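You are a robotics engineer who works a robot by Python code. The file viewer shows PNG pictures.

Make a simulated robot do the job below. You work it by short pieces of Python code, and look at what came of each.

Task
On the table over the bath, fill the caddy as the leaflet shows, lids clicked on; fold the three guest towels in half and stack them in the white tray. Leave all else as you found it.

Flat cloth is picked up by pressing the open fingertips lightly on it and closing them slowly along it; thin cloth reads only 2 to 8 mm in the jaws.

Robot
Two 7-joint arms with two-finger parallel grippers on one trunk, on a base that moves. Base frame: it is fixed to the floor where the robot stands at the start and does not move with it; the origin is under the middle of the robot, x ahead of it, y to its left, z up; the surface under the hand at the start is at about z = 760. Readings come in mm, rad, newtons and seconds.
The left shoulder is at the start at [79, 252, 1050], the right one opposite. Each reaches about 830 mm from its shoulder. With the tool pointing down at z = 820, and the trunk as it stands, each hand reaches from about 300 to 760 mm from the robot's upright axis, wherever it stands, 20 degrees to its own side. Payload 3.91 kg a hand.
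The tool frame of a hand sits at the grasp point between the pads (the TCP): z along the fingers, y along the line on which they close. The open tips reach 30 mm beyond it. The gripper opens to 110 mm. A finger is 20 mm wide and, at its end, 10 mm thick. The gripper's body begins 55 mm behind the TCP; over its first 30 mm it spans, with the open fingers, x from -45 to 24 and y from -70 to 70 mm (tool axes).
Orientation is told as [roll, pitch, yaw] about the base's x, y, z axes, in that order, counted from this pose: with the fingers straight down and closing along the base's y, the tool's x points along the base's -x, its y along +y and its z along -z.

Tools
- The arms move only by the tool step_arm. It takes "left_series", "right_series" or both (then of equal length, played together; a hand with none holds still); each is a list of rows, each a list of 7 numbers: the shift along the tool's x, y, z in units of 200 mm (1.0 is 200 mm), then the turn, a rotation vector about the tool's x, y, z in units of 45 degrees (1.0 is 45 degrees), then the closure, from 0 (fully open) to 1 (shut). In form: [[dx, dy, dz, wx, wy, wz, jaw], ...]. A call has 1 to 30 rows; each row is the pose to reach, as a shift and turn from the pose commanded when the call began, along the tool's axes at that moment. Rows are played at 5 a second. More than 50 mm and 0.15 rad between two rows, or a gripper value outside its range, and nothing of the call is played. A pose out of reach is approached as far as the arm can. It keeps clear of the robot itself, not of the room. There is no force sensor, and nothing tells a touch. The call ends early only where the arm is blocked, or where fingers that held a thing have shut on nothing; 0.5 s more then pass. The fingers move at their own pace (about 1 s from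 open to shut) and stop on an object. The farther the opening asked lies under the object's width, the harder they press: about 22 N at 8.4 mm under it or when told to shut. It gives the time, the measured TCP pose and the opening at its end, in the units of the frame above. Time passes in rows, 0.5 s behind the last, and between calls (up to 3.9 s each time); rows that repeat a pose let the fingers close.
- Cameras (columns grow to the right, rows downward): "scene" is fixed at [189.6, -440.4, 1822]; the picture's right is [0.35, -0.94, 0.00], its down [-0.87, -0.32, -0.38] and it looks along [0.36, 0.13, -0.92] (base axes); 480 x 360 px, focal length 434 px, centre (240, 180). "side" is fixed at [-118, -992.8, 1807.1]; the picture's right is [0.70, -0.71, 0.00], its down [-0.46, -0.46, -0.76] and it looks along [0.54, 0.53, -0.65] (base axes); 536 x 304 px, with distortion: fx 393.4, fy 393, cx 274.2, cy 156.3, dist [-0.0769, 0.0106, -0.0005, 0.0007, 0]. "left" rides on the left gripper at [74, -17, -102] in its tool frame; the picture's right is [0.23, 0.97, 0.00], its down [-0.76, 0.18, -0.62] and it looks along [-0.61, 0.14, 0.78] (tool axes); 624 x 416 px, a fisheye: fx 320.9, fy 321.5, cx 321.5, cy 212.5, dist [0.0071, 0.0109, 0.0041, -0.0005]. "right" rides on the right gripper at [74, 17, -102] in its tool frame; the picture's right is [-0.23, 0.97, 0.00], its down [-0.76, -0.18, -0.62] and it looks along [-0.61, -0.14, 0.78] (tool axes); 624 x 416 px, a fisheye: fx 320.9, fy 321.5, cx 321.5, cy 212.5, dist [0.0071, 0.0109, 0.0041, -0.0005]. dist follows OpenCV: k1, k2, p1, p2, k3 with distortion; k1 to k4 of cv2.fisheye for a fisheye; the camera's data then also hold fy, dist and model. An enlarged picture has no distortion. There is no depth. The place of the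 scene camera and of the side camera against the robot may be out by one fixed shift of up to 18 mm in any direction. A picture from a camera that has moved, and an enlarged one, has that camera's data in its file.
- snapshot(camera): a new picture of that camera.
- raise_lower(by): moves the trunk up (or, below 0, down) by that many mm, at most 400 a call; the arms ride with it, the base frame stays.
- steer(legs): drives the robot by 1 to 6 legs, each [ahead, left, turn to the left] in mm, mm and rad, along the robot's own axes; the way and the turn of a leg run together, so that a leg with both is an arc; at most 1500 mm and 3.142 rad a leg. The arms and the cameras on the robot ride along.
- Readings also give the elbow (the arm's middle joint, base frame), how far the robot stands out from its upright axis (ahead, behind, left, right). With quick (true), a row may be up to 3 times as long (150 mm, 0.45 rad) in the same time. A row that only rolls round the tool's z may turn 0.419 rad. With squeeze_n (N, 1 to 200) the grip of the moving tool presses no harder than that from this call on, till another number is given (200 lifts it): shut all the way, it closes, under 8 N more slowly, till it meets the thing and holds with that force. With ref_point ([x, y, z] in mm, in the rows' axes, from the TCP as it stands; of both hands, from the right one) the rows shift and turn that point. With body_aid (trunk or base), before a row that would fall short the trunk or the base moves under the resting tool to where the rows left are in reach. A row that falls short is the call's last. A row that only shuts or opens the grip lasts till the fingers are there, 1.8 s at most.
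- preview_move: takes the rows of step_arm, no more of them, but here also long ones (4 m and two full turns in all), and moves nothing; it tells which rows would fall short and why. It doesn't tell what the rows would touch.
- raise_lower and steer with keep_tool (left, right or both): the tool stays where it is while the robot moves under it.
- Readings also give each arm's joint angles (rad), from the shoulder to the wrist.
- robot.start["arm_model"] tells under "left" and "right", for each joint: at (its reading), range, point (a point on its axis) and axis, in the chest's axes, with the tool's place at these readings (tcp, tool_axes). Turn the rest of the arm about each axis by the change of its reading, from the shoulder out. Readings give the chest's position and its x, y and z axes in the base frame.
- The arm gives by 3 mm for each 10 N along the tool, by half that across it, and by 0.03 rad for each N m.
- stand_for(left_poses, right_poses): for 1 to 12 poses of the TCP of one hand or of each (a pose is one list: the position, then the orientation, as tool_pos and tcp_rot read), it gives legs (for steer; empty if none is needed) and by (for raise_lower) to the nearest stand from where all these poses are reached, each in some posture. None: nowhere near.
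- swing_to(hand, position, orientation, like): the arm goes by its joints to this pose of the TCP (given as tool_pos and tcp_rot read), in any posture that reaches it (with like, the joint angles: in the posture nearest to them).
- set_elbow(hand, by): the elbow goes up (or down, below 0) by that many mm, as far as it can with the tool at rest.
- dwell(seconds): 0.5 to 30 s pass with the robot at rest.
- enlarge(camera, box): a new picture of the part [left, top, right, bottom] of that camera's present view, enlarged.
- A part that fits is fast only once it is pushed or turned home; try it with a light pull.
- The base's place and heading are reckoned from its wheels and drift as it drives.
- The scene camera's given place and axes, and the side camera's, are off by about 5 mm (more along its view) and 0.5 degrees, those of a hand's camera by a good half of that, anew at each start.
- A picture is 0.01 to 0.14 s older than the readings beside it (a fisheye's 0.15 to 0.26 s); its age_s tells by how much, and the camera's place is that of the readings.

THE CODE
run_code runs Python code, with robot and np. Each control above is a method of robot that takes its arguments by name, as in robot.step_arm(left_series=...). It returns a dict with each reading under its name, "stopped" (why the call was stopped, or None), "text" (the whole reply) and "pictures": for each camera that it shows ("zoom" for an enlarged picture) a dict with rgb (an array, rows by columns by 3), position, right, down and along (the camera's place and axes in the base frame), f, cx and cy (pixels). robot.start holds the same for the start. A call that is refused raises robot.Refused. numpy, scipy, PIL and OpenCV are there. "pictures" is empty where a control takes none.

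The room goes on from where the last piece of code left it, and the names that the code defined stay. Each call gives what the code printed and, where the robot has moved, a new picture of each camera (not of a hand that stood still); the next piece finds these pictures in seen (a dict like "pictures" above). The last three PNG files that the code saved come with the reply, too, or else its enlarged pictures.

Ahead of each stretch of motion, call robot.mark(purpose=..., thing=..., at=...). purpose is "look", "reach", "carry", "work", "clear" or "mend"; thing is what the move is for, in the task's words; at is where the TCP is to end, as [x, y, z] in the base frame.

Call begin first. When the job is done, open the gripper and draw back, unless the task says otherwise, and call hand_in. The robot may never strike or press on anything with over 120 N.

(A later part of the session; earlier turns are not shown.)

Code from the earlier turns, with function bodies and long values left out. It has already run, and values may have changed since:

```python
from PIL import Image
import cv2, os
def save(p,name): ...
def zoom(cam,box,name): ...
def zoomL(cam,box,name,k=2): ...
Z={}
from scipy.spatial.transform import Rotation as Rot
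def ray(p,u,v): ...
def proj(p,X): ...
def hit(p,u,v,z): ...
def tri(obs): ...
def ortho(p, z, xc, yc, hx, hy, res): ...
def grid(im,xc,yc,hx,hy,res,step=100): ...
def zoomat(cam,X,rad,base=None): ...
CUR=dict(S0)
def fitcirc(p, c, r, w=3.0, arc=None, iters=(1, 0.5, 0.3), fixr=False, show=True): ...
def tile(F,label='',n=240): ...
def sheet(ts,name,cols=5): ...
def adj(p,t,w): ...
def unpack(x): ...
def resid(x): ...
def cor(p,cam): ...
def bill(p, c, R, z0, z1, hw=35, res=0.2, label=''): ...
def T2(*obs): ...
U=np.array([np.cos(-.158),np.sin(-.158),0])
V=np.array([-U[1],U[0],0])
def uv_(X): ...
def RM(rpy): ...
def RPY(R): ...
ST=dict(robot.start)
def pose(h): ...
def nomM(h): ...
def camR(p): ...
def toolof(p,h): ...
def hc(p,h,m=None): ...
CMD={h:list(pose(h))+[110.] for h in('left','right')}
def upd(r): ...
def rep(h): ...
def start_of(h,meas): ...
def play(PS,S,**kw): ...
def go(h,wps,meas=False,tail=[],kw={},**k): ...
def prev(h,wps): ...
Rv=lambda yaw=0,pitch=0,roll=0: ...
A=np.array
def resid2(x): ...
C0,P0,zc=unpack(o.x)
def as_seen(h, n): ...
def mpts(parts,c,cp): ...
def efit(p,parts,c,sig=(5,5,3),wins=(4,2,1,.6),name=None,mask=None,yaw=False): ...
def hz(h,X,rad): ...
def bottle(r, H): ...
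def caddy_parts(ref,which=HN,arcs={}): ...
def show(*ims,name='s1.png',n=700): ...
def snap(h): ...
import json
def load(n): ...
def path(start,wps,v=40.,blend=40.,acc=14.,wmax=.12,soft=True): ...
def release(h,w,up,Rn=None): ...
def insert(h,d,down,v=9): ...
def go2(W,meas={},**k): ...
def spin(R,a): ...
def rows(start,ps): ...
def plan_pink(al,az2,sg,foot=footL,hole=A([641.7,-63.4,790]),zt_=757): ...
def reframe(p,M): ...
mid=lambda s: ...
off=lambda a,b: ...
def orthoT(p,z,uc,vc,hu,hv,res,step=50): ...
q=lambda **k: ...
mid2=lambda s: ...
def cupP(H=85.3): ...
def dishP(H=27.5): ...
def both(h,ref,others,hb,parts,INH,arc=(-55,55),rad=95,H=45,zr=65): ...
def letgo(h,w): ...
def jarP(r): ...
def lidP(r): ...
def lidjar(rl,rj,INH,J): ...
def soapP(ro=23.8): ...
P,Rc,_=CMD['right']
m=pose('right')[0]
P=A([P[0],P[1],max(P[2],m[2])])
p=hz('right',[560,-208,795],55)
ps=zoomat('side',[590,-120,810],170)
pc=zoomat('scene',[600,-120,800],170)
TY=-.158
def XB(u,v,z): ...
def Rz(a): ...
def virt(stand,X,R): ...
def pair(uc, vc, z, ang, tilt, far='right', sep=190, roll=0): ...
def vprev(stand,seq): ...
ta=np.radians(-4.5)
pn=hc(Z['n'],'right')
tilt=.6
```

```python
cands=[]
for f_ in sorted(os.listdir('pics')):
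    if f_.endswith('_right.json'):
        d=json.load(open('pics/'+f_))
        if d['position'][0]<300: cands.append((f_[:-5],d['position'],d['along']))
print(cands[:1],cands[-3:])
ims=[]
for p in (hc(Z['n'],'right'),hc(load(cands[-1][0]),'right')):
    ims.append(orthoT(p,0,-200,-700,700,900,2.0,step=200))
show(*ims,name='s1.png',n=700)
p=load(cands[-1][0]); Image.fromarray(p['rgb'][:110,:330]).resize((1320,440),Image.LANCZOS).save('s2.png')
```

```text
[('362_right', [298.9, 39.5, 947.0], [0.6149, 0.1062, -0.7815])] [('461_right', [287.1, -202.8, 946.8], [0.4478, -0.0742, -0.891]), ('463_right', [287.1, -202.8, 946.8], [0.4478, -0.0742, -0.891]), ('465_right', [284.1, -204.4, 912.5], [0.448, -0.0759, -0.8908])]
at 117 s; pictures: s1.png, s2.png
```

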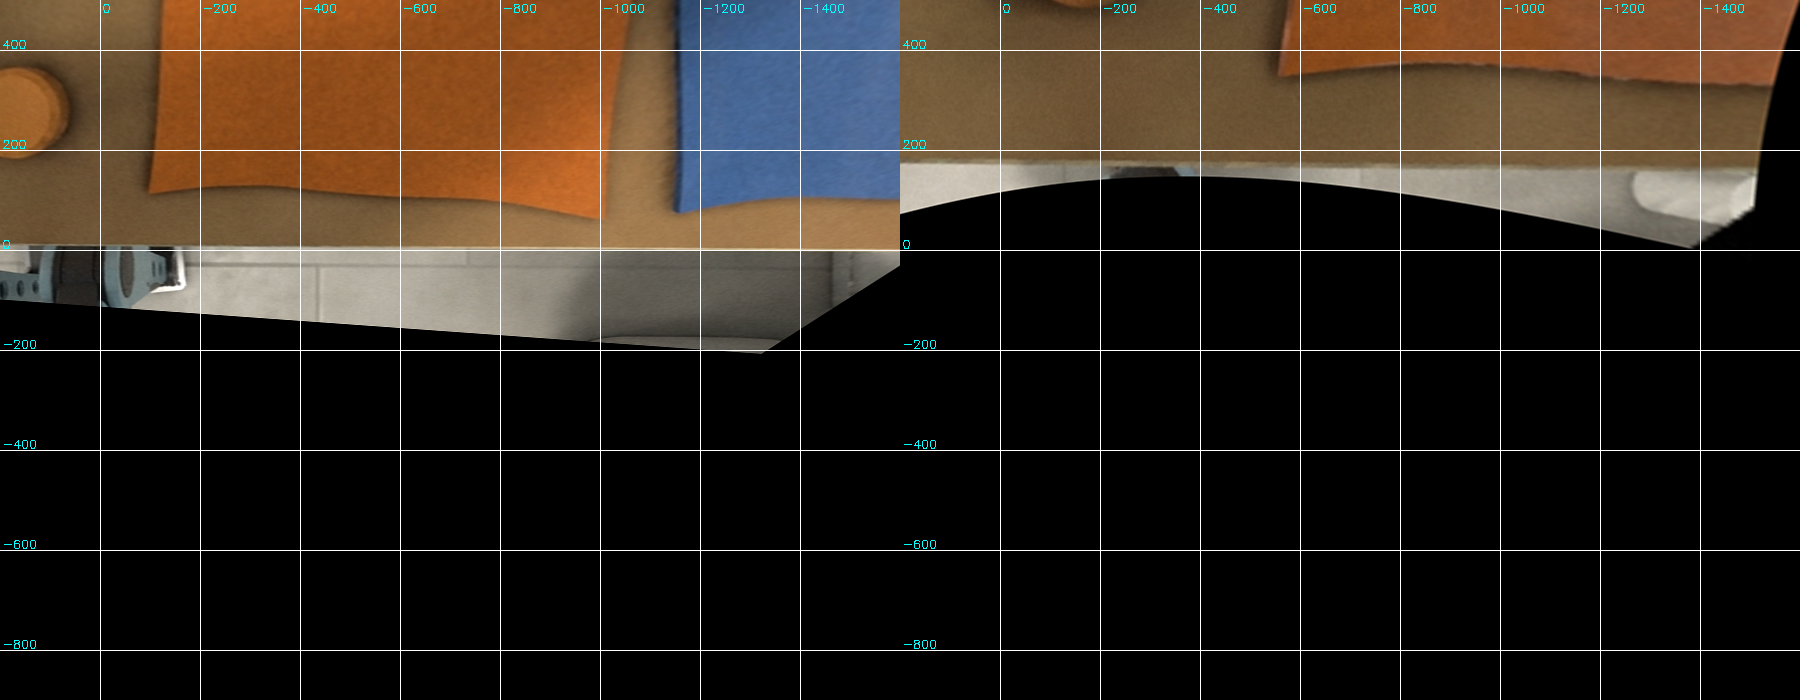

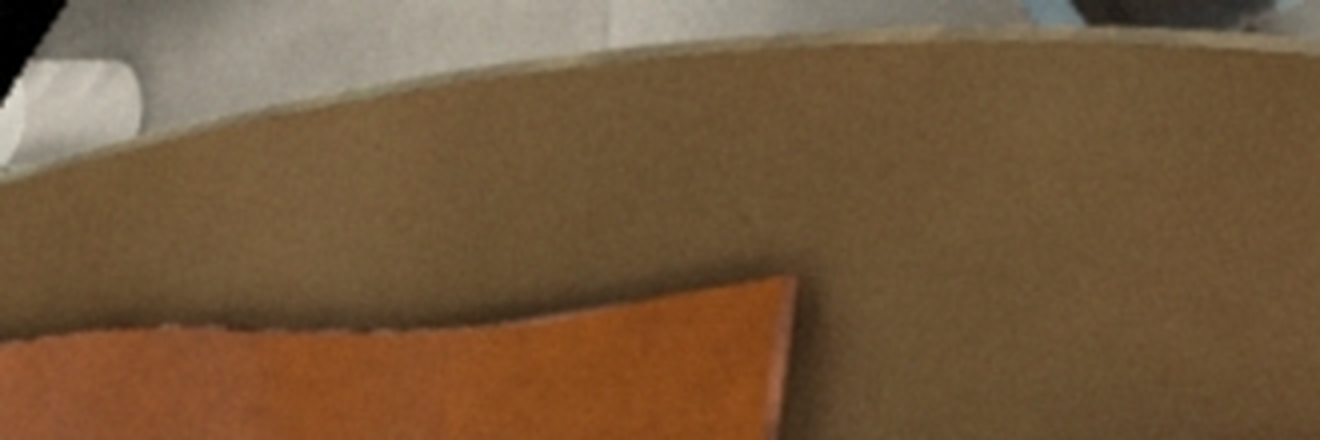

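```python
TS=(55,-690,20)
for ang in(0,-np.pi/2):
    print('blue',ang,vprev(TS,[pair(432,-639,z,ang,tilt,sep=180) for z in(830,760,910)]+[pair(600,-600,930,ang/2,tilt,sep=180),pair(742,-520,900,ta,tilt,sep=180)]))
for b,v0 in((0,-450),(0,-500),(-30,-450),(-30,-500),(-60,-500)):
    print('orange',b,v0,vprev((b,v0,20),[pair(434,-359,z,-.05,tilt,sep=180) for z in(830,760,930)]))
for b,v0 in((55,-450),(55,-500),(55,-530)):
    print('red',b,v0,vprev((b,v0,20),[pair(721,-362,z,0,tilt,sep=180) for z in(830,760,930)]))
def posel(q): return [*map(float,q[0]),*map(float,RPY(q[1]))]
seq=[pair(742,-520,880,ta,tilt,sep=180),pair(742,-688,765,ta,tilt,sep=180)]
print(robot.stand_for(left_poses=[posel(q['left']) for q in seq],right_poses=[posel(q['right']) for q in seq])['text'])
seq=[pair(600,-700,800,ta,tilt,sep=180)]
print(robot.stand_for(left_poses=[posel(q['left']) for q in seq],right_poses=[posel(q['right']) for q in seq])['text'])
```

```text
blue 0 left hand would fall short: row 2, 3, 4, 5 (row 2: the arm would meet the robot's body; short by 79.0 mm and 0.087 rad; another posture of the arm reaches the last pose; )
blue -1.5707963267948966 left hand would fall short: row 2, 3, 4, 5 (row 2: joint 7 at its end (1 is at the shoulder); short by 79.0 mm and 0.646 rad; another posture of the arm reaches the last pose; ) right hand would fall short: row 2, 3, 4, 5 (row 2: joint 1, 7 at its end (1 is at the shoulder); short by 34.0 mm and 0.314 rad; another posture of the
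orange 0 -450 left hand would fall short: row 4 (row 4: the arm would meet the robot's body; short by 56.0 mm and 0.0 rad; the last pose is in reach with the trunk moved by 50.0 mm; )
orange 0 -500 every row is in reach
orange -30 -450 every row is in reach
orange -30 -500 every row is in reach
orange -60 -500 every row is in reach
red 55 -450 every row is in reach
red 55 -500 every row is in reach
red 55 -530 every row is in reach
legs: None
by: None
legs: [[-225.0, -300.0, 0.0], [0.0, 0.0, -0.524]]
by: 0.0
at 117 s; pictures: scene, side
```

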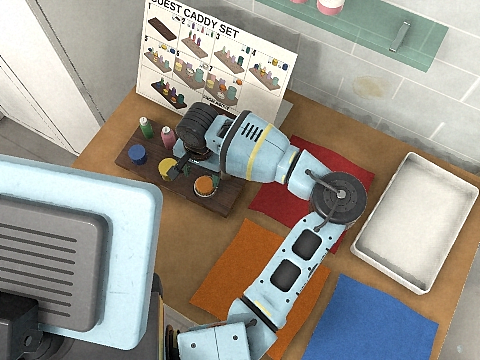

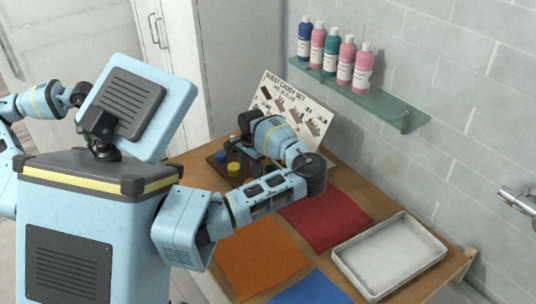

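```python
DR=np.zeros(3)   # told minus mapped, in the base frame
def drive(stand):
    u0,v0,psi=stand; x,y,h=ST['robot x, y, heading']; X=XB(u0,v0,0)+DR; dh=np.radians(psi)+TY-h
    d=Rz(-h-dh/2)@(X-A([x,y,0]))*(1 if abs(dh)<1e-3 else (dh/2)/np.sin(dh/2))
    old={k:pose(k) for k in CMD}
    r=robot.steer(legs=[[float(d[0]),float(d[1]),float(dh)]]); upd(r)
    x2,y2,h2=ST['robot x, y, heading']; Q=Rz(h2-h)
    for k in CMD: CMD[k]=[A([x2,y2,0])+Q@(CMD[k][0]-A([x,y,0])),Q@CMD[k][1],CMD[k][2]]
    print('stopped',r['stopped'],'at',uv_(A([x2,y2,0])),np.degrees(h2-TY).round(1),'t',ST['t'],[CMD[k][0]-pose(k)[0] for k in CMD])
    return r
robot.mark(purpose='reach',thing='orange towel',at=[float(v) for v in XB(520,-359,790)])
r=drive((-20,-490,20))
for h in CMD: CMD[h]=[*pose(h),CMD[h][2]]; snap(h)
a=(450,-480,220,330,.8)
show(orthoT(hc(CUR['right'],'right'),764,*a),orthoT(hc(CUR['left'],'left'),760,*a),name='s1.png',n=550)
```

```text
stopped None at [ -17.1 -477.2    0. ] 20.7 t 119.3 [array([1.5, 5.1, 0.4]), array([0.4, 4.1, 0.6])]
at 119 s; pictures: scene, right, left, side, s1.png
```

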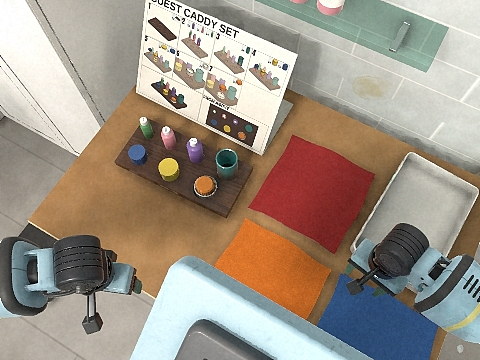

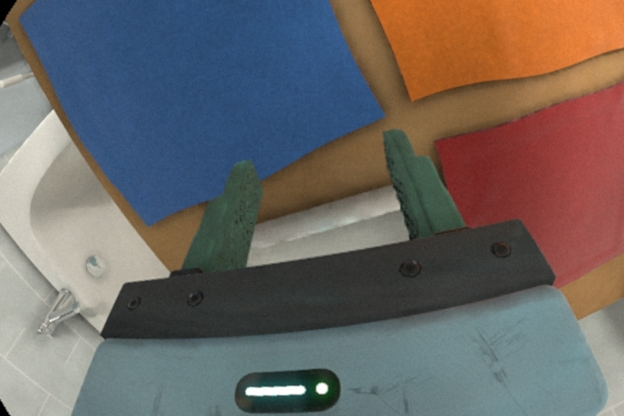

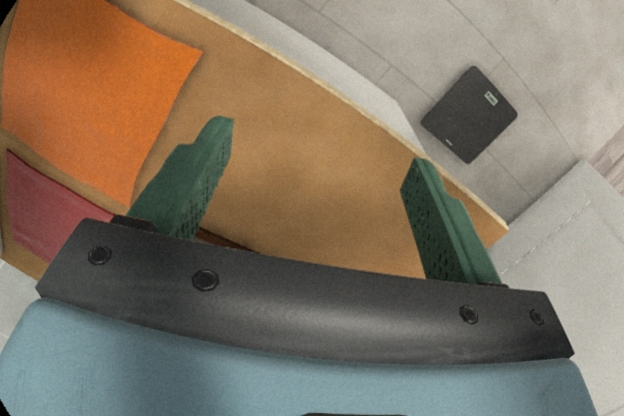

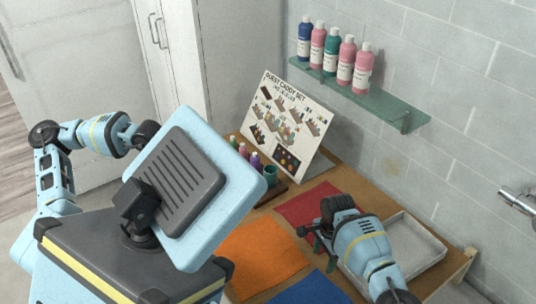

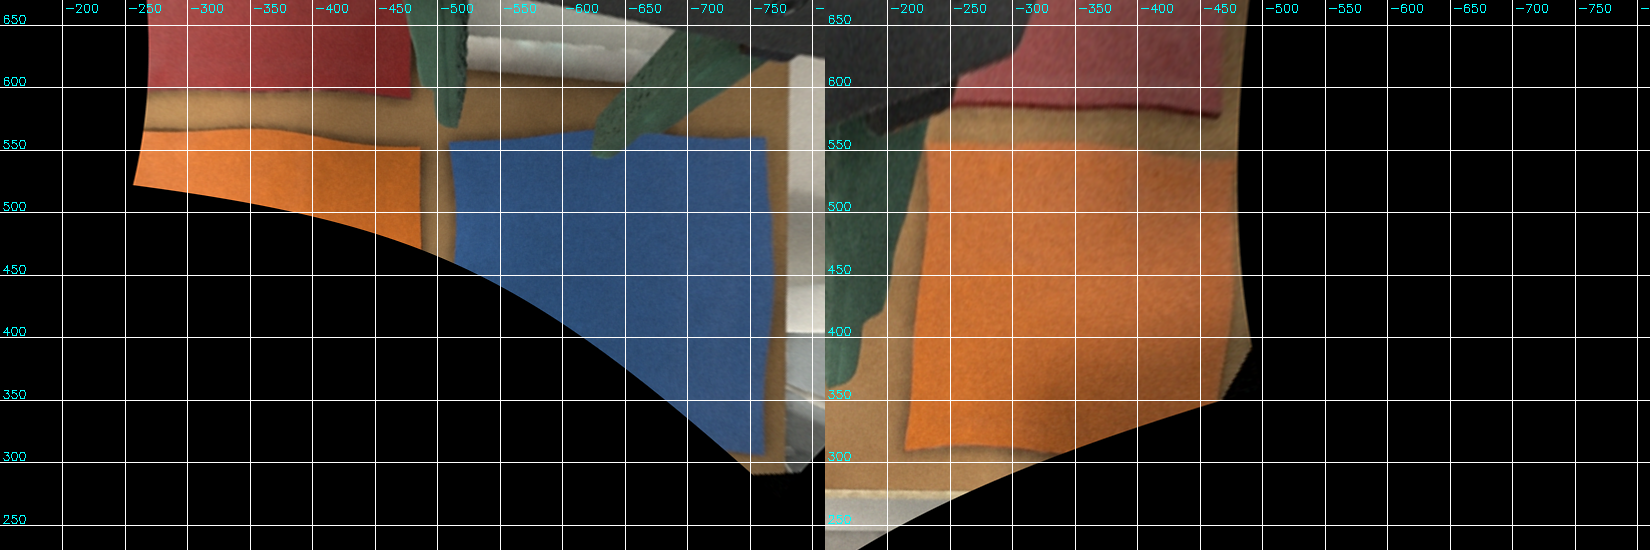

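```python
pc=cor(zoomat('scene',[600,-125,810],190),'scene'); Image.fromarray(pc['rgb']).resize((960,720),Image.LANCZOS).save('s2.png')
for n,hole,H,rr in(('green','B1',88,9.4),('pink','B2',93.8,9.4),('purple','B3',98.9,9.4),('cup','B4',84,27.3),('blue','F1',46.7,22.1),('yellow','F2',46.7,25.15),('dish','F3',27.5,29.3)):
    X=P0[hole][:3]+[0,0,H-13.5]; q=cor(zoomat('scene',X,rr*1.6),'scene')
    c,_=efit(q,[('circ',0,rr,(-180,175))],X,sig=(3,3,.01),wins=(2,1,.5),name=n); print('   off',(c-X)[:2])
sep=180
def hands(q,w,sp=None): return {h:[(q_[h][0],q_[h][1],w)+((sp,) if sp else ()) for q_ in q] for h in CMD}
OC=(434,-358,np.radians(-3.3))
H1=pair(OC[0],OC[1],850,OC[2],tilt,sep=sep); H2=pair(OC[0],OC[1],795,OC[2],tilt,sep=sep)
LO=A([-4,9,-3.])
W={'right':[(H1['right'][0],H1['right'][1],56),(H2['right'][0],H2['right'][1],56,22)],'left':[(H1['left'][0]+LO+[0,0,20],H1['left'][1],56),(H2['left'][0]+LO,H2['left'][1],56,22)]}
def prev2(W):
    n=max(len(w) for w in W.values())
    print(robot.preview_move(**{h+'_series':rows(CMD[h],[x[:3] for x in w+[w[-1]]*(n-len(w))]) for h,w in W.items()})['text'])
prev2(W)
```

```text
green fit [650.18, 2.15, 852.65] inliers 64 / 72 yaw 0.0
   off [0. 1.]
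pink fit [642.09, -67.37, 858.46] inliers 68 / 72 yaw 0.0
   off [0.  0.8]
purple fit [633.15, -147.21, 863.55] inliers 64 / 72 yaw 0.0
   off [0.4 0.1]
cup fit [623.1, -240.06, 848.65] inliers 56 / 72 yaw 0.0
   off [1.5 1.4]
blue fit [575.92, -4.64, 811.36] inliers 50 / 72 yaw 0.0
   off [0.8 0.2]
yellow fit [565.51, -99.59, 811.35] inliers 55 / 72 yaw 0.0
   off [ 1.5 -0.6]
dish fit [555.87, -205.72, 792.16] inliers 39 / 72 yaw 0.0
   off [ 2.1 -2.4]
every row is in reach
at 119 s; pictures: scene, side, s2.png
```

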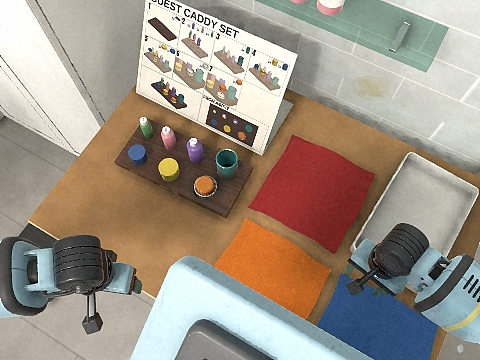

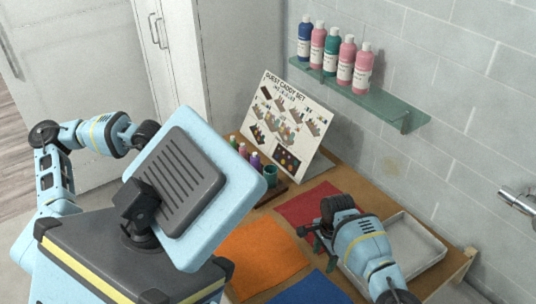

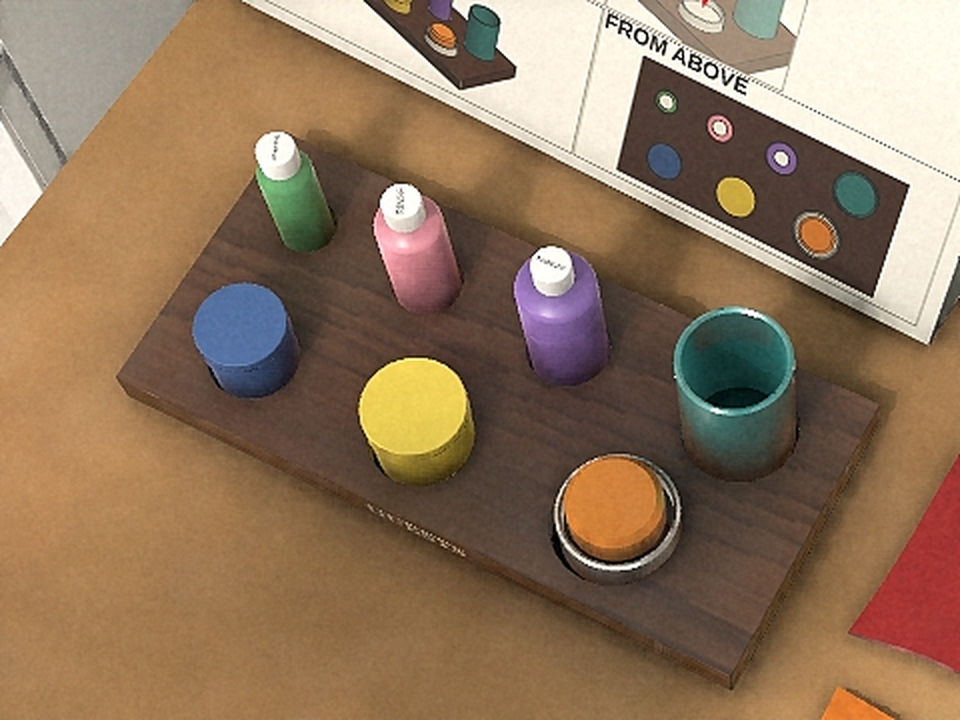

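```python
ims=[]
for n,hole,H,rr in(('purple','B3',98.9,9.4),('pink','B2',93.8,9.4),('cup','B4',84,27.3)):
    X=P0[hole][:3]+[0,0,H-13.5]; ob=[]
    for cam in('scene','side'):
        q=cor(zoomat(cam,X,rr*1.6),cam)
        c,im=efit(q,[('circ',0,rr,(-180,175))],X,sig=(3,3,.01),wins=(2,1,.5),name=n+' '+cam); ob.append((q,*proj(q,c)[0]))
        if n=='cup': ims.append(im)
    Y,e=tri(ob); print(n,Y-X,e)
X=P0['F3'][:3]+[0,0,14]; q=cor(zoomat('scene',X,45),'scene')
c,im=efit(q,[('circ',0,29.3,(-180,175))],X+[1,-1,0],sig=(3,3,.01),wins=(1,.6,.5),name='dish'); ims.append(im)
c,im=efit(q,[('circ',0,30.45,(-100,100))],P0['F3'][:3],sig=(3,3,.01),wins=(1,.6,.5),name='F3'); ims.append(im)
show(*ims,name='s1.png',n=420)
```

```text
purple scene fit [633.15, -147.2, 863.55] inliers 65 / 72 yaw 0.0
purple side fit [633.24, -146.78, 863.55] inliers 64 / 72 yaw 0.0
purple [ 0.1 -0.1  0.8] [0.1 0.1]
pink scene fit [642.08, -67.37, 858.46] inliers 66 / 72 yaw 0.0
pink side fit [642.48, -66.89, 858.46] inliers 64 / 72 yaw 0.0
pink [-0.4  0.4  1.1] [0. 0.]
cup scene fit [623.09, -240.08, 848.65] inliers 49 / 72 yaw 0.0
cup side fit [623.15, -239.67, 848.65] inliers 47 / 72 yaw 0.0
cup [1.2 1.3 0.8] [0.1 0.1]
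dish fit [555.86, -205.71, 792.16] inliers 40 / 72 yaw 0.0
F3 fit [553.63, -203.73, 778.16] inliers 23 / 41 yaw 0.0
at 119 s; pictures: none, as the robot has not moved
```

View /workdir/runs/start0/s1.png

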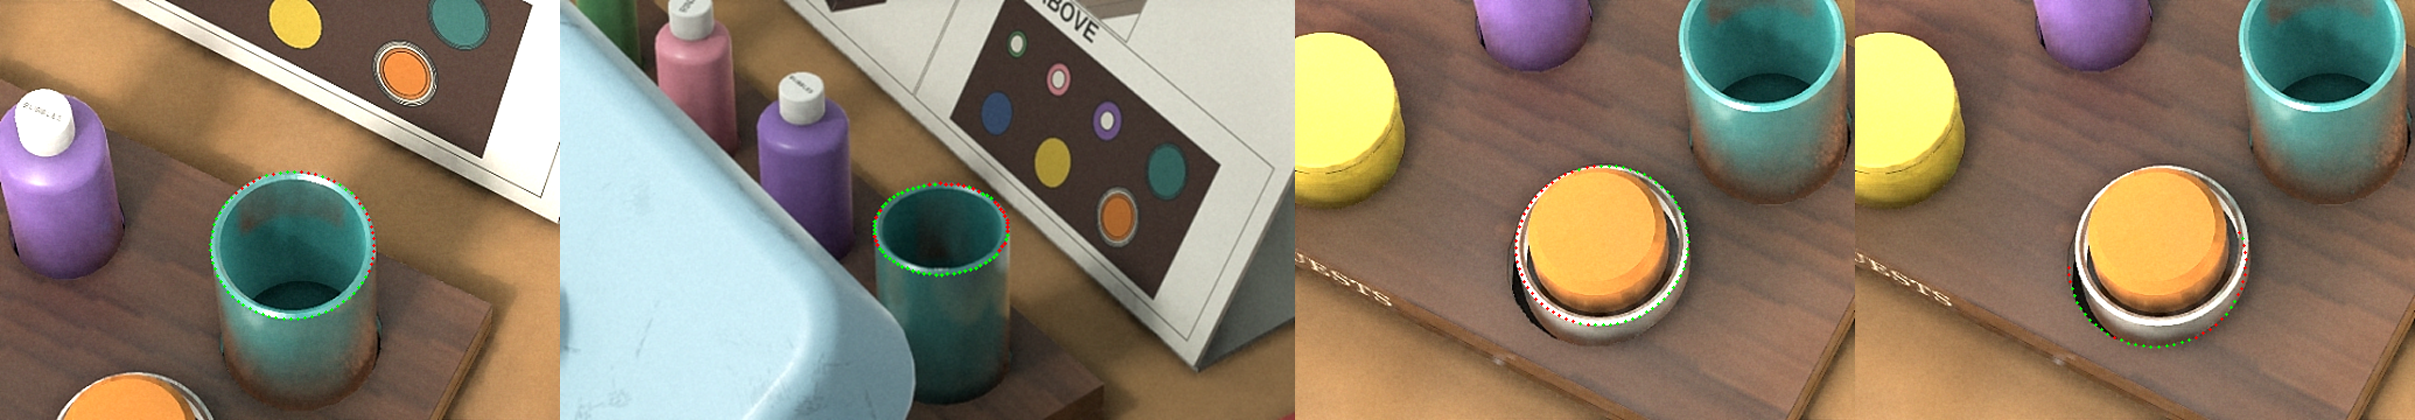

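```python
r=go2(W,v=40,blend=35)
def towelviews(a,zr=763,zl=760,name='s2.png'):
    ims=[]
    for h,z in(('left',zl),('right',zr)):
        snap(h); p=hc(robot.enlarge(camera=h,box=[0,0,624,260])['pictures']['zoom'],h); q=hc(CUR[h],h)
        im=orthoT(q,z,*a,step=25)
        T,R=toolof(CUR[h],h)
        for s in(-1,1):
            c=uv_(T+R@A([10,s*CMD[h][2]/2,30])); cv2.circle(im,(int((a[1]+a[3]-c[1])/a[4]),int((a[0]+a[2]-c[0])/a[4])),4,(255,0,255),-1)
        ims.append(im)
    show(*ims,name=name,n=ims[0].shape[0])
towelviews((450,-360,180,170,.45))
```

```text
right [ 451.8 -440.3  826. ] [0.005, -0.602, -0.218] w 56.5 elbow [ 369.3 -713.  1071. ] q [2.24, 0.32, -1.88, 1.88, 1.02, -1.54, 2.06]
left [ 271.6 -393.3  822.9] [0.002, -0.597, -0.216] w 57.0 elbow [ 241.9  -87.9 1077.9] q [2.26, 0.25, -1.93, 2.39, -2.34, 1.4, -1.28]
at 122 s; pictures: scene, right, left, side, s2.png
```

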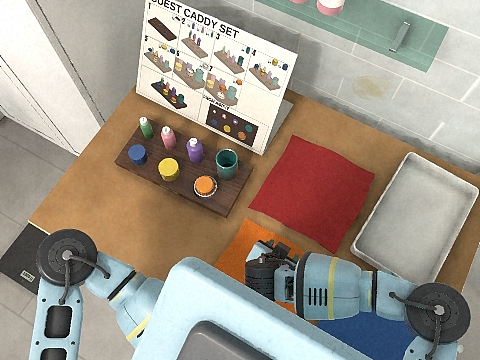

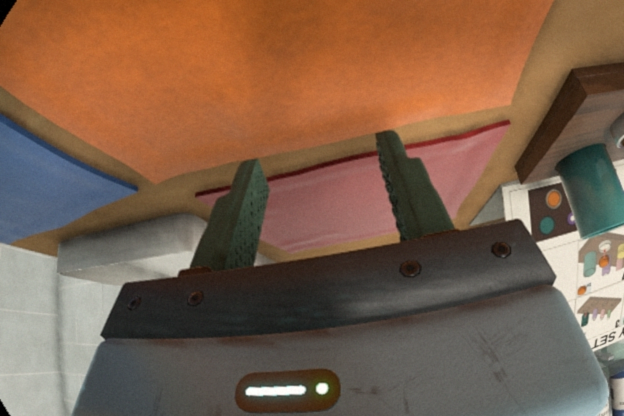

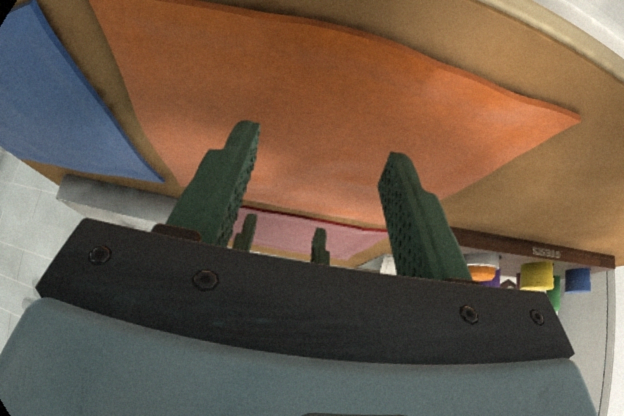

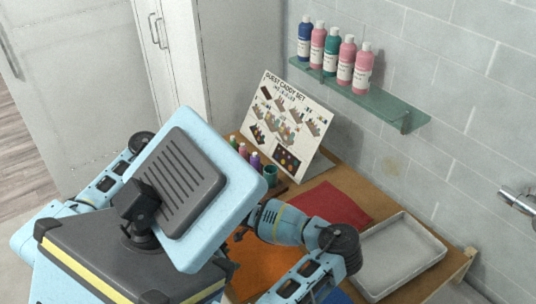

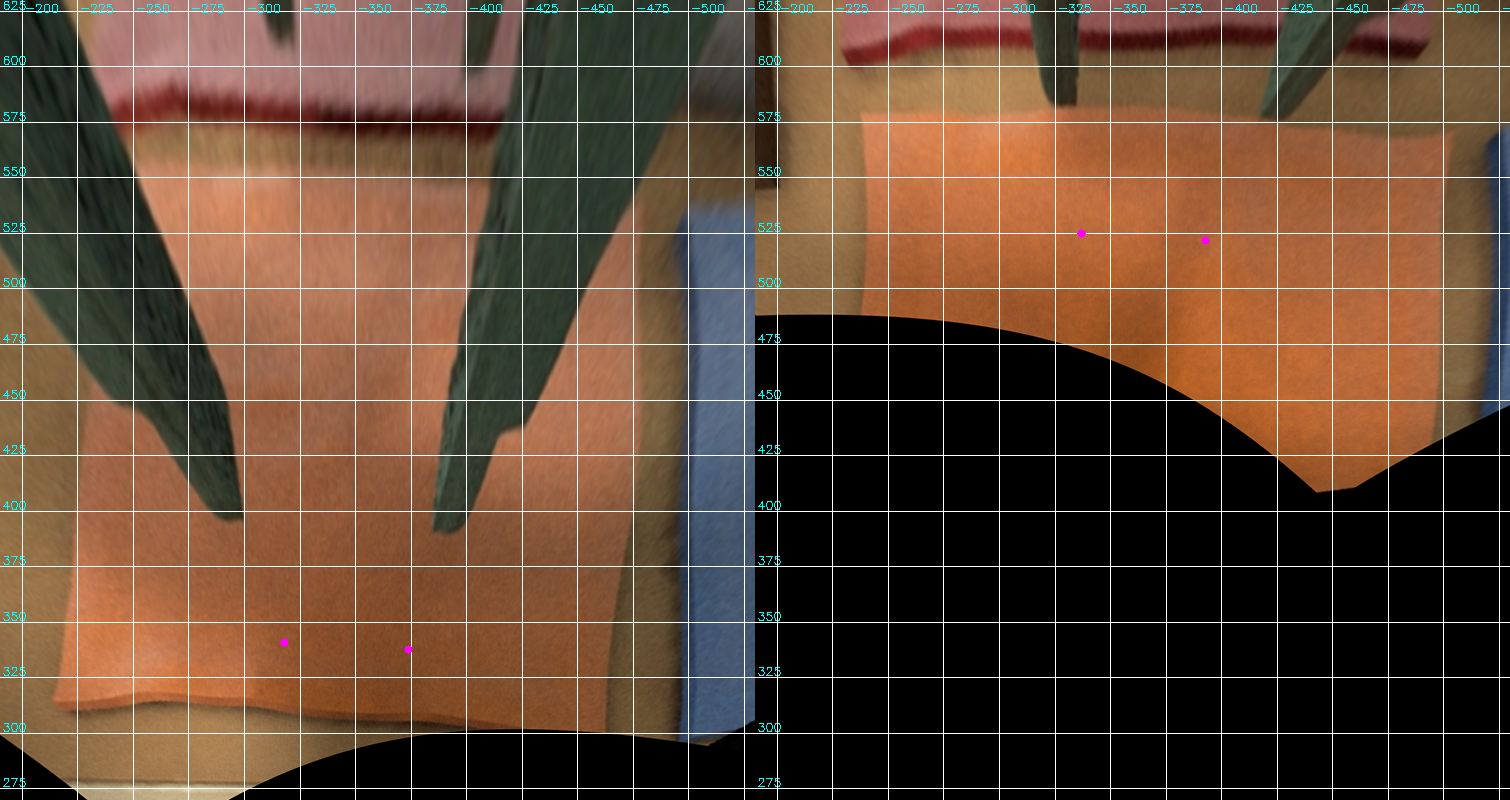

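```python
def tipat(h): T,R=pose(h); return uv_(T+R@A([10,0,30]))
def at(u,v,z,R): return XB(u,v,z)-R@A([10,0,30])
Rt=CMD['right'][1]
def short(): 
    for h in CMD: print(h,'tip',tipat(h),'short',pose(h)[0]-CMD[h][0],'w',ST[h+'_gripper_width'])
r=go2({'right':[(at(530,-368.5,776,Rt),Rt,52,14),(at(530,-368.5,765.5,Rt),Rt,52,6)],'left':[(at(341,-341,766,Rt),Rt,52,14),(at(341,-341,755.5,Rt),Rt,52,6)]},v=14,blend=4)
short()
```

```text
right [ 456.7 -446.9  798.6] [0.004, -0.606, -0.218] w 52.5 elbow [ 370.1 -715.  1057.1] q [2.2, 0.32, -1.92, 1.86, 0.96, -1.5, 2.07]
left [ 274.1 -389.9  789.4] [0.004, -0.604, -0.218] w 50.1 elbow [ 244.   -88.  1053.1] q [2.19, 0.25, -2.01, 2.35, -2.46, 1.38, -1.26]
left tip [ 340.8 -342.3  759. ] short [-0.5 -1.4  3.5] w 50.1
right tip [ 530.2 -369.9  768.2] short [-0.2 -1.5  2.7] w 52.5
at 124 s; pictures: scene, right, left, side
```

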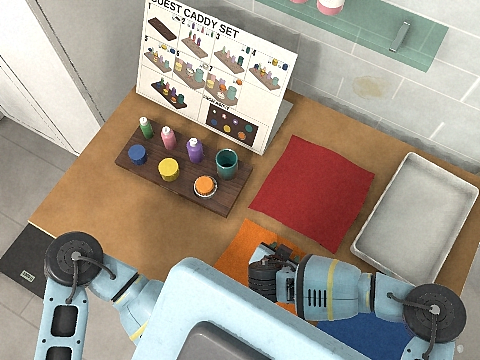

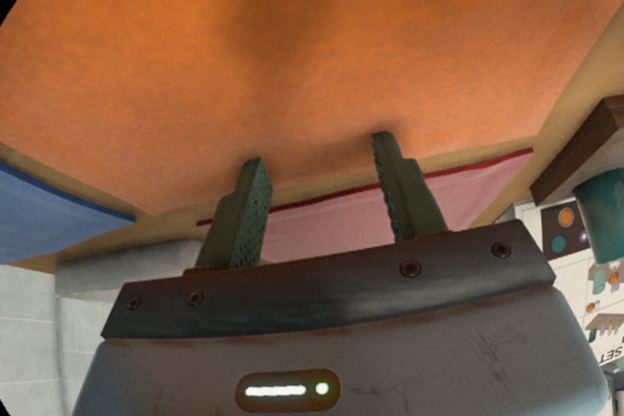

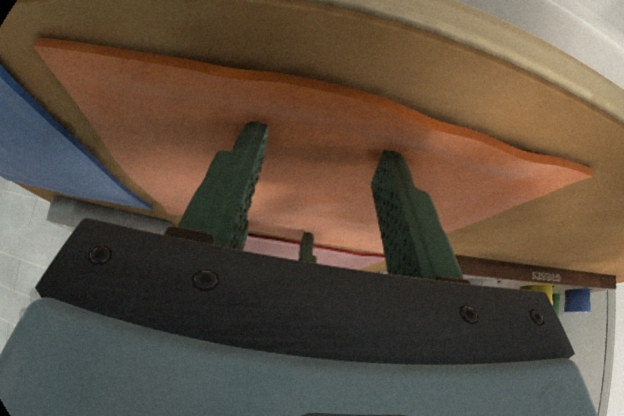

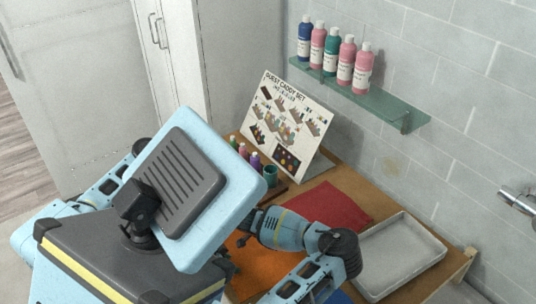

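```python
def pinch(press=1.8):
    PS={};S={}
    for h in CMD:
        P,Rc,w=CMD[h]; m=pose(h)[0]; Q=A([P[0],P[1],max(P[2],m[2]-press)])
        PS[h]=[(Q,Rc,x) for x in list(np.arange(w-6,5,-7.))+[0,0]]; S[h]=tuple(CMD[h])
    play(PS,S); short()
robot.mark(purpose='work',thing='pinch the orange towel on its centre line',at=[float(v) for v in CMD['right'][0]])
pinch()
def looks(name='s1.png',box=[100,0,524,280]):
    ims=[]
    for h in('left','right'):
        snap(h); im=CUR[h]['rgb'][::-1,::-1]; ims.append(np.clip(im*max(1,115/im.mean()),0,255).astype(np.uint8)[110:])
    Image.fromarray(np.vstack(ims)).resize((1092,1071),Image.LANCZOS).save(name)
looks('s2.png')
```

```text
left [ 274.1 -389.9  789.7] [-0.003, -0.605, -0.216] w 9.9 elbow [ 243.   -86.  1052.9] q [2.19, 0.26, -2.01, 2.35, -2.46, 1.38, -1.27]
right [ 456.  -446.9  798.6] [-0.001, -0.602, -0.22] w 7.8 elbow [ 370.  -714.  1057.3] q [2.2, 0.32, -1.92, 1.85, 0.97, -1.5, 2.07]
left tip [ 340.9 -342.5  759.3] short [-0.5 -1.4  2.1] w 9.9
right tip [ 529.4 -370.2  768.2] short [-0.9 -1.5  1.8] w 7.8
at 127 s; pictures: scene, right, left, side, s2.png
```

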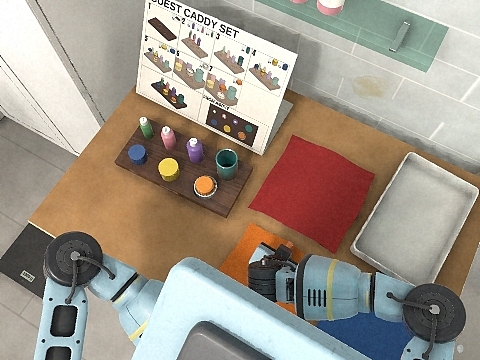

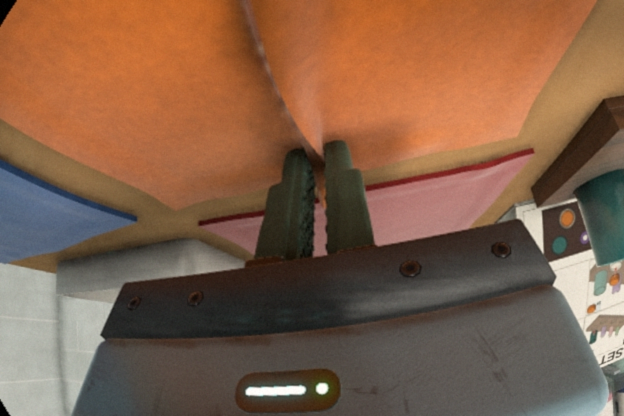

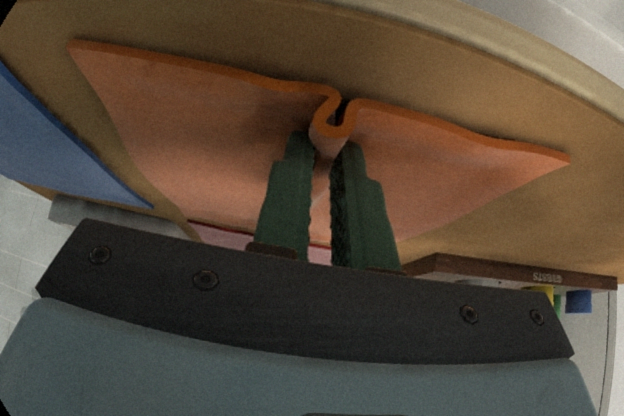

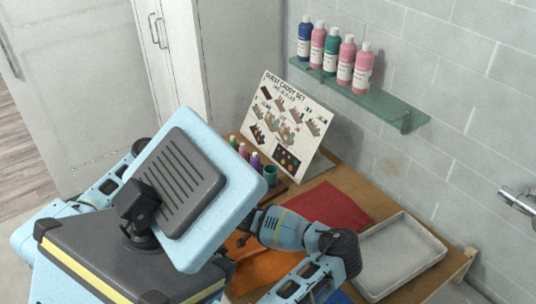

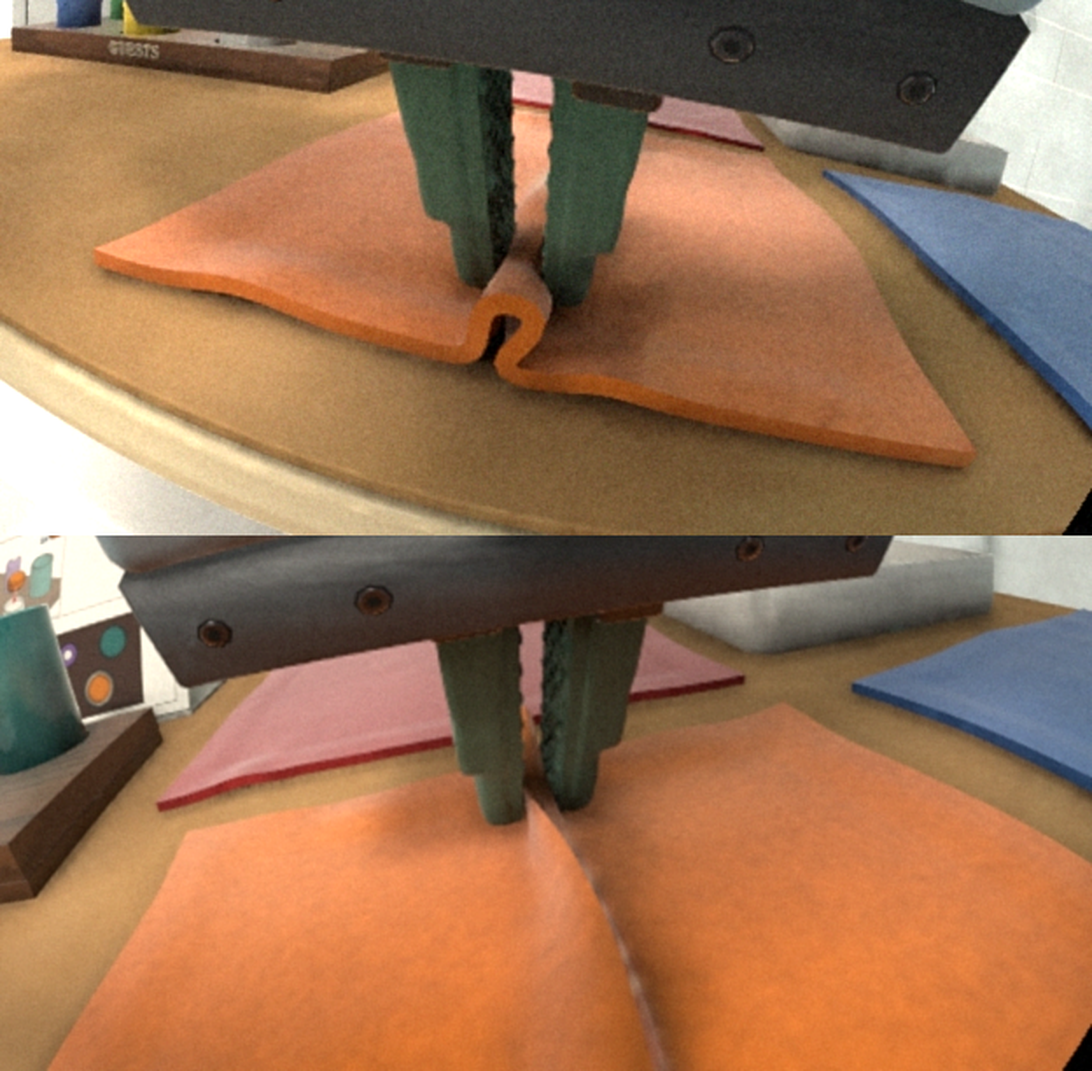

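```python
robot.mark(purpose='work',thing='fold the orange towel by lifting its centre line',at=[float(v) for v in CMD['right'][0]+[0,0,165]])
def shift(wps,**k):
    return go2({h:[(CMD[h][0]+d[0],CMD[h][1],CMD[h][2])+tuple(d[1:]) for d in wps] for h in CMD},**k)
r=shift([(A([0,0,165.]),)],v=20,acc=8); short()
looks('s1.png')
```

```text
left [ 274.6 -389.8  953.4] [0.002, -0.6, -0.218] w 9.4 elbow [ 211.9  -66.1 1165.1] q [2.51, 0.34, -1.64, 2.4, -1.9, 1.41, -1.44]
right [ 455.9 -447.6  962.5] [0.007, -0.598, -0.216] w 7.7 elbow [ 355.1 -733.2 1146.2] q [2.46, 0.38, -1.71, 1.88, 1.27, -1.65, 1.9]
left tip [ 341.2 -342.2  923. ] short [-0.  -1.3  0.8] w 9.4
right tip [ 529.3 -370.6  932.1] short [-1.  -2.2  0.7] w 7.7
at 130 s; pictures: scene, right, left, side, s1.png
```

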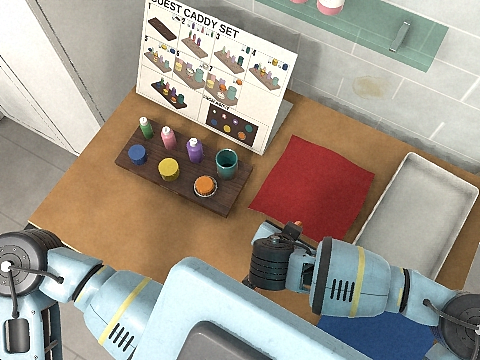

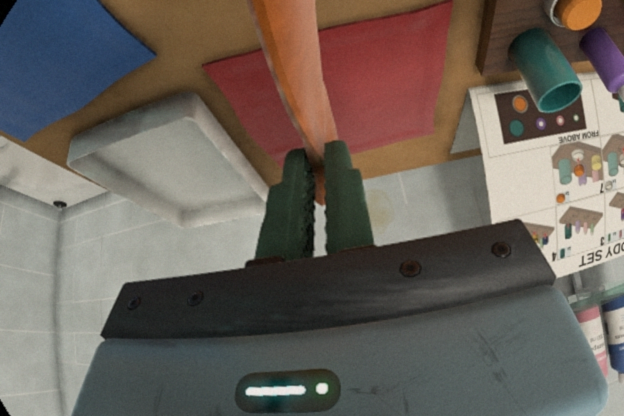

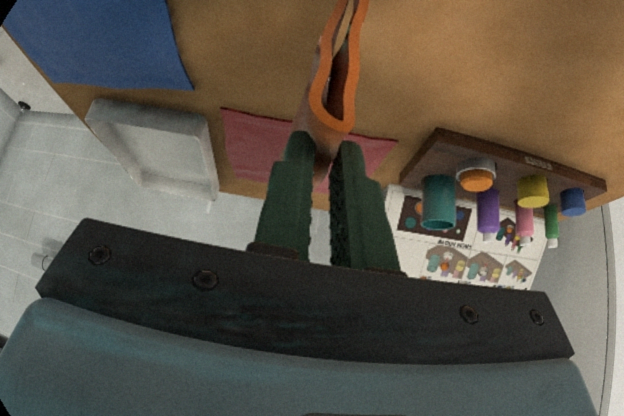

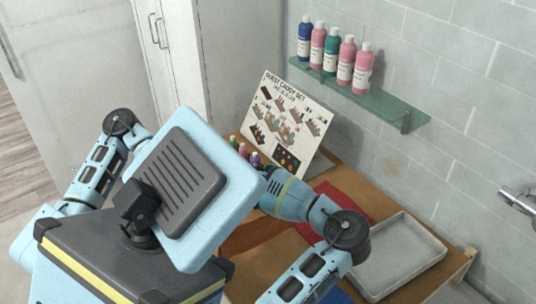

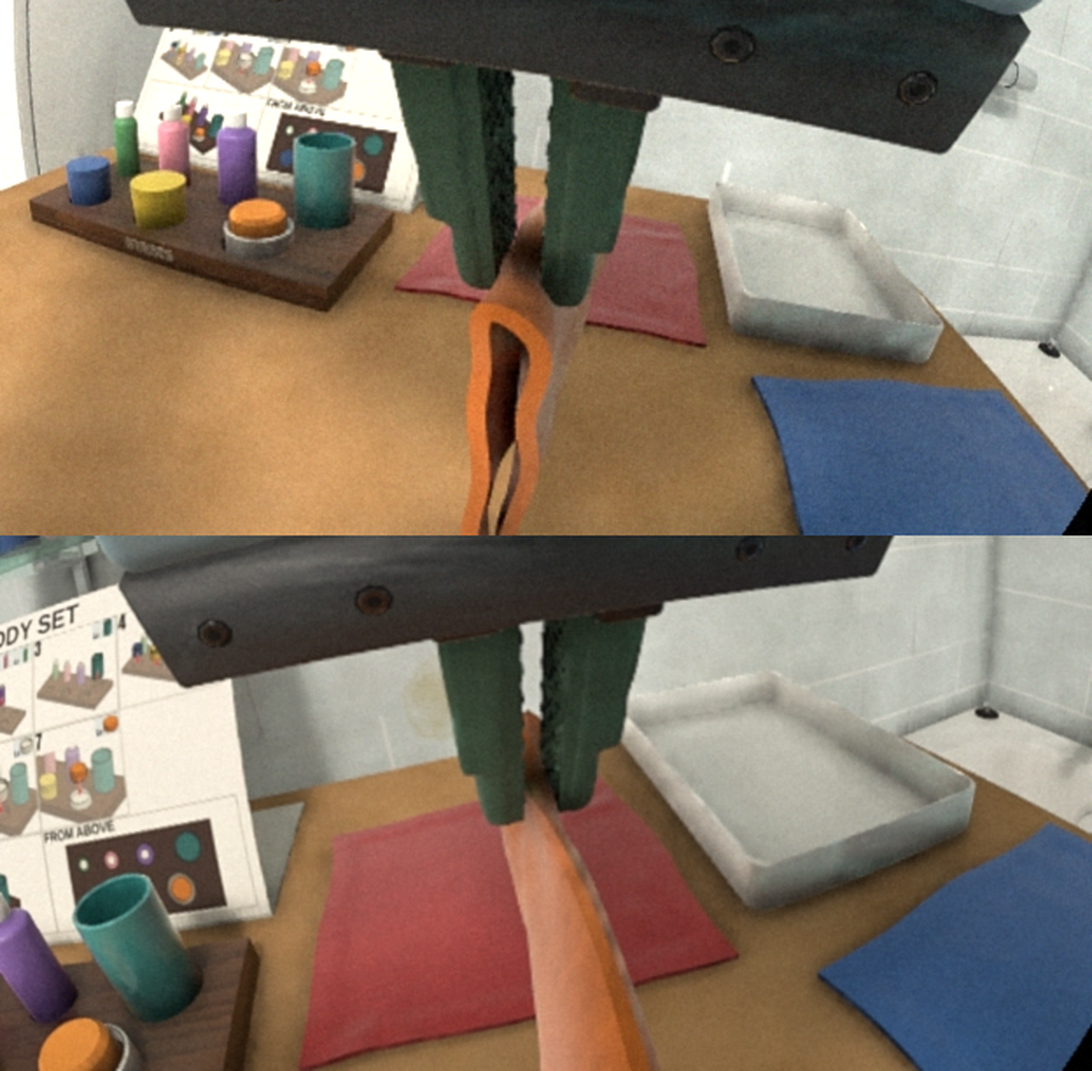

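```python
pr=cor(Z['r'],'scene')
TC=[]
for (a,b) in(((568,360),(200,287)),((795,503),(432,560)),((958,188),(862,292)),((743,70),(603,66))):
    X,e=tri([(pr,a[0]/2,a[1]/2),(Z['tray'],b[0]/2,b[1]/2)]); TC.append(X); print(uv_(X),e)
pz=hc(robot.enlarge(camera='left',box=[120,0,560,120])['pictures']['zoom'],'left')
T,R=snap('left'); tip=T+R@A([10,0,30])
def cross(p,tip,back=30,hw=130,z0=-150,z1=40,res=.3):
    # upright view across the fold line, 'back' mm behind the fingertip
    d=CMD['left'][1][:,1]; d=d/np.linalg.norm(d); fw=A([d[1],-d[0],0])
    ss=hw-(np.arange(int(2*hw/res))+.5)*res; zs=z1-(np.arange(int((z1-z0)/res))+.5)*res
    ZZ,SS=np.meshgrid(zs,ss,indexing='ij'); P=tip-fw*back+np.outer(SS.ravel(),d)+np.outer(ZZ.ravel(),[0,0,1])
    uv=proj(p,P).astype(np.float32)-.5; im=cv2.remap(p['rgb'],uv[:,0].reshape(ZZ.shape),uv[:,1].reshape(ZZ.shape),cv2.INTER_CUBIC)
    im=np.clip(im*1.3,0,255).astype(np.uint8)
    for z in range(-140,41,20): r_=int((z1-z)/res); cv2.line(im,(0,r_),(im.shape[1],r_),(255,255,255),1); cv2.putText(im,str(z),(2,r_-2),0,.4,(0,255,255),1)
    for s in range(-120,121,20): c_=int((hw-s)/res); cv2.line(im,(c_,0),(c_,im.shape[0]),(255,255,255),1); cv2.putText(im,str(s),(c_+2,12),0,.4,(0,255,255),1)
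    return im
show(cross(pz,tip),zoomat('side',XB(435,-359,870),130)['rgb'],name='s2.png',n=620)
```

```text
[ 623.6 -512.2  794.8] [1.7 1.7]
[ 603.4 -701.3  798.7] [2.9 2.9]
[ 910.1 -731.8  797.3] [1.5 1.5]
[ 925.8 -540.9  798.3] [1.4 1.4]
at 131 s; pictures: s2.png
```

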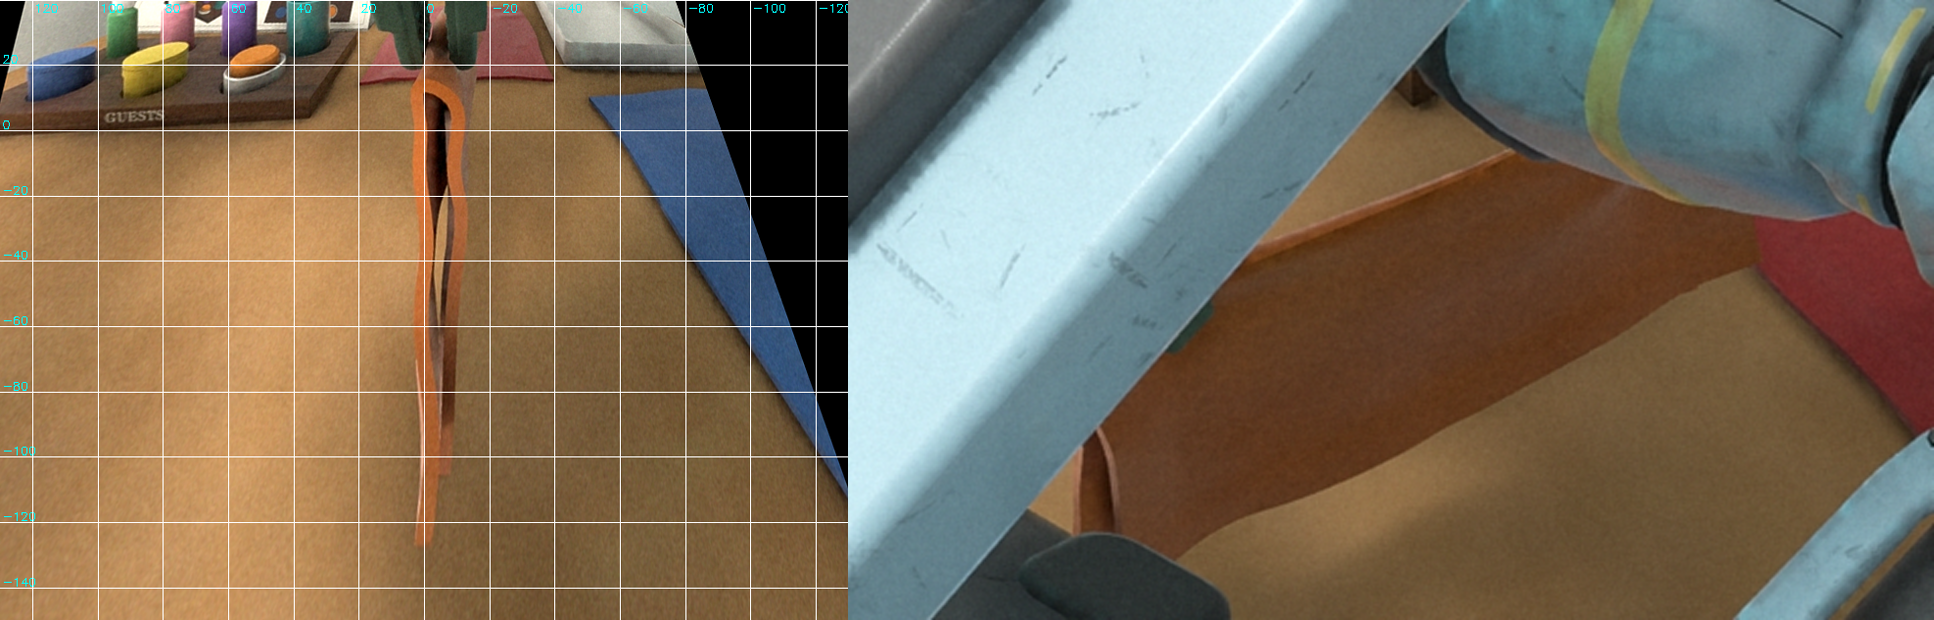

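```python
TCc=uv_(np.mean(TC,0)); ta=np.radians(-5.5); print(TCc)
robot.mark(purpose='carry',thing='folded orange towel to the tray',at=[float(v) for v in XB(840,-680,800)])
keep={h:CMD[h][0]-pose(h)[0] for h in CMD}
r=drive((60,-695,20))
for h in CMD: CMD[h]=[*pose(h),0.]; snap(h)
short()
def trayviews(zr=803,zl=795,name='s1.png',a=(740,-620,230,170,.55)):
    ims=[]
    for h,z in(('left',zl),('right',zr)):
        snap(h); q=hc(robot.enlarge(camera=h,box=[60,0,564,280])['pictures']['zoom'],h); im=orthoT(q,z,*a,step=25)
        for X in TC:
            c=uv_(X); cv2.circle(im,(int((a[1]+a[3]-c[1])/a[4]),int((a[0]+a[2]-c[0])/a[4])),4,(255,0,0),-1)
        c=tipat(h); cv2.circle(im,(int((a[1]+a[3]-c[1])/a[4]),int((a[0]+a[2]-c[0])/a[4])),4,(255,0,255),-1)
        ims.append(im)
    show(*ims,name=name,n=ims[0].shape[0])
trayviews()
```

```text
[ 765.7 -621.5  797.3]
stopped None at [  62.1 -694.     0. ] 20.2 t 134.0 [array([ 1.3,  0.6, -0.3]), array([ 2. ,  0.8, -0.8])]
left tip [ 420.3 -561.3  922.5] short [0. 0. 0.] w 9.4
right tip [ 608.4 -590.6  932.2] short [0. 0. 0.] w 7.7
at 135 s; pictures: scene, right, left, side, s1.png
```

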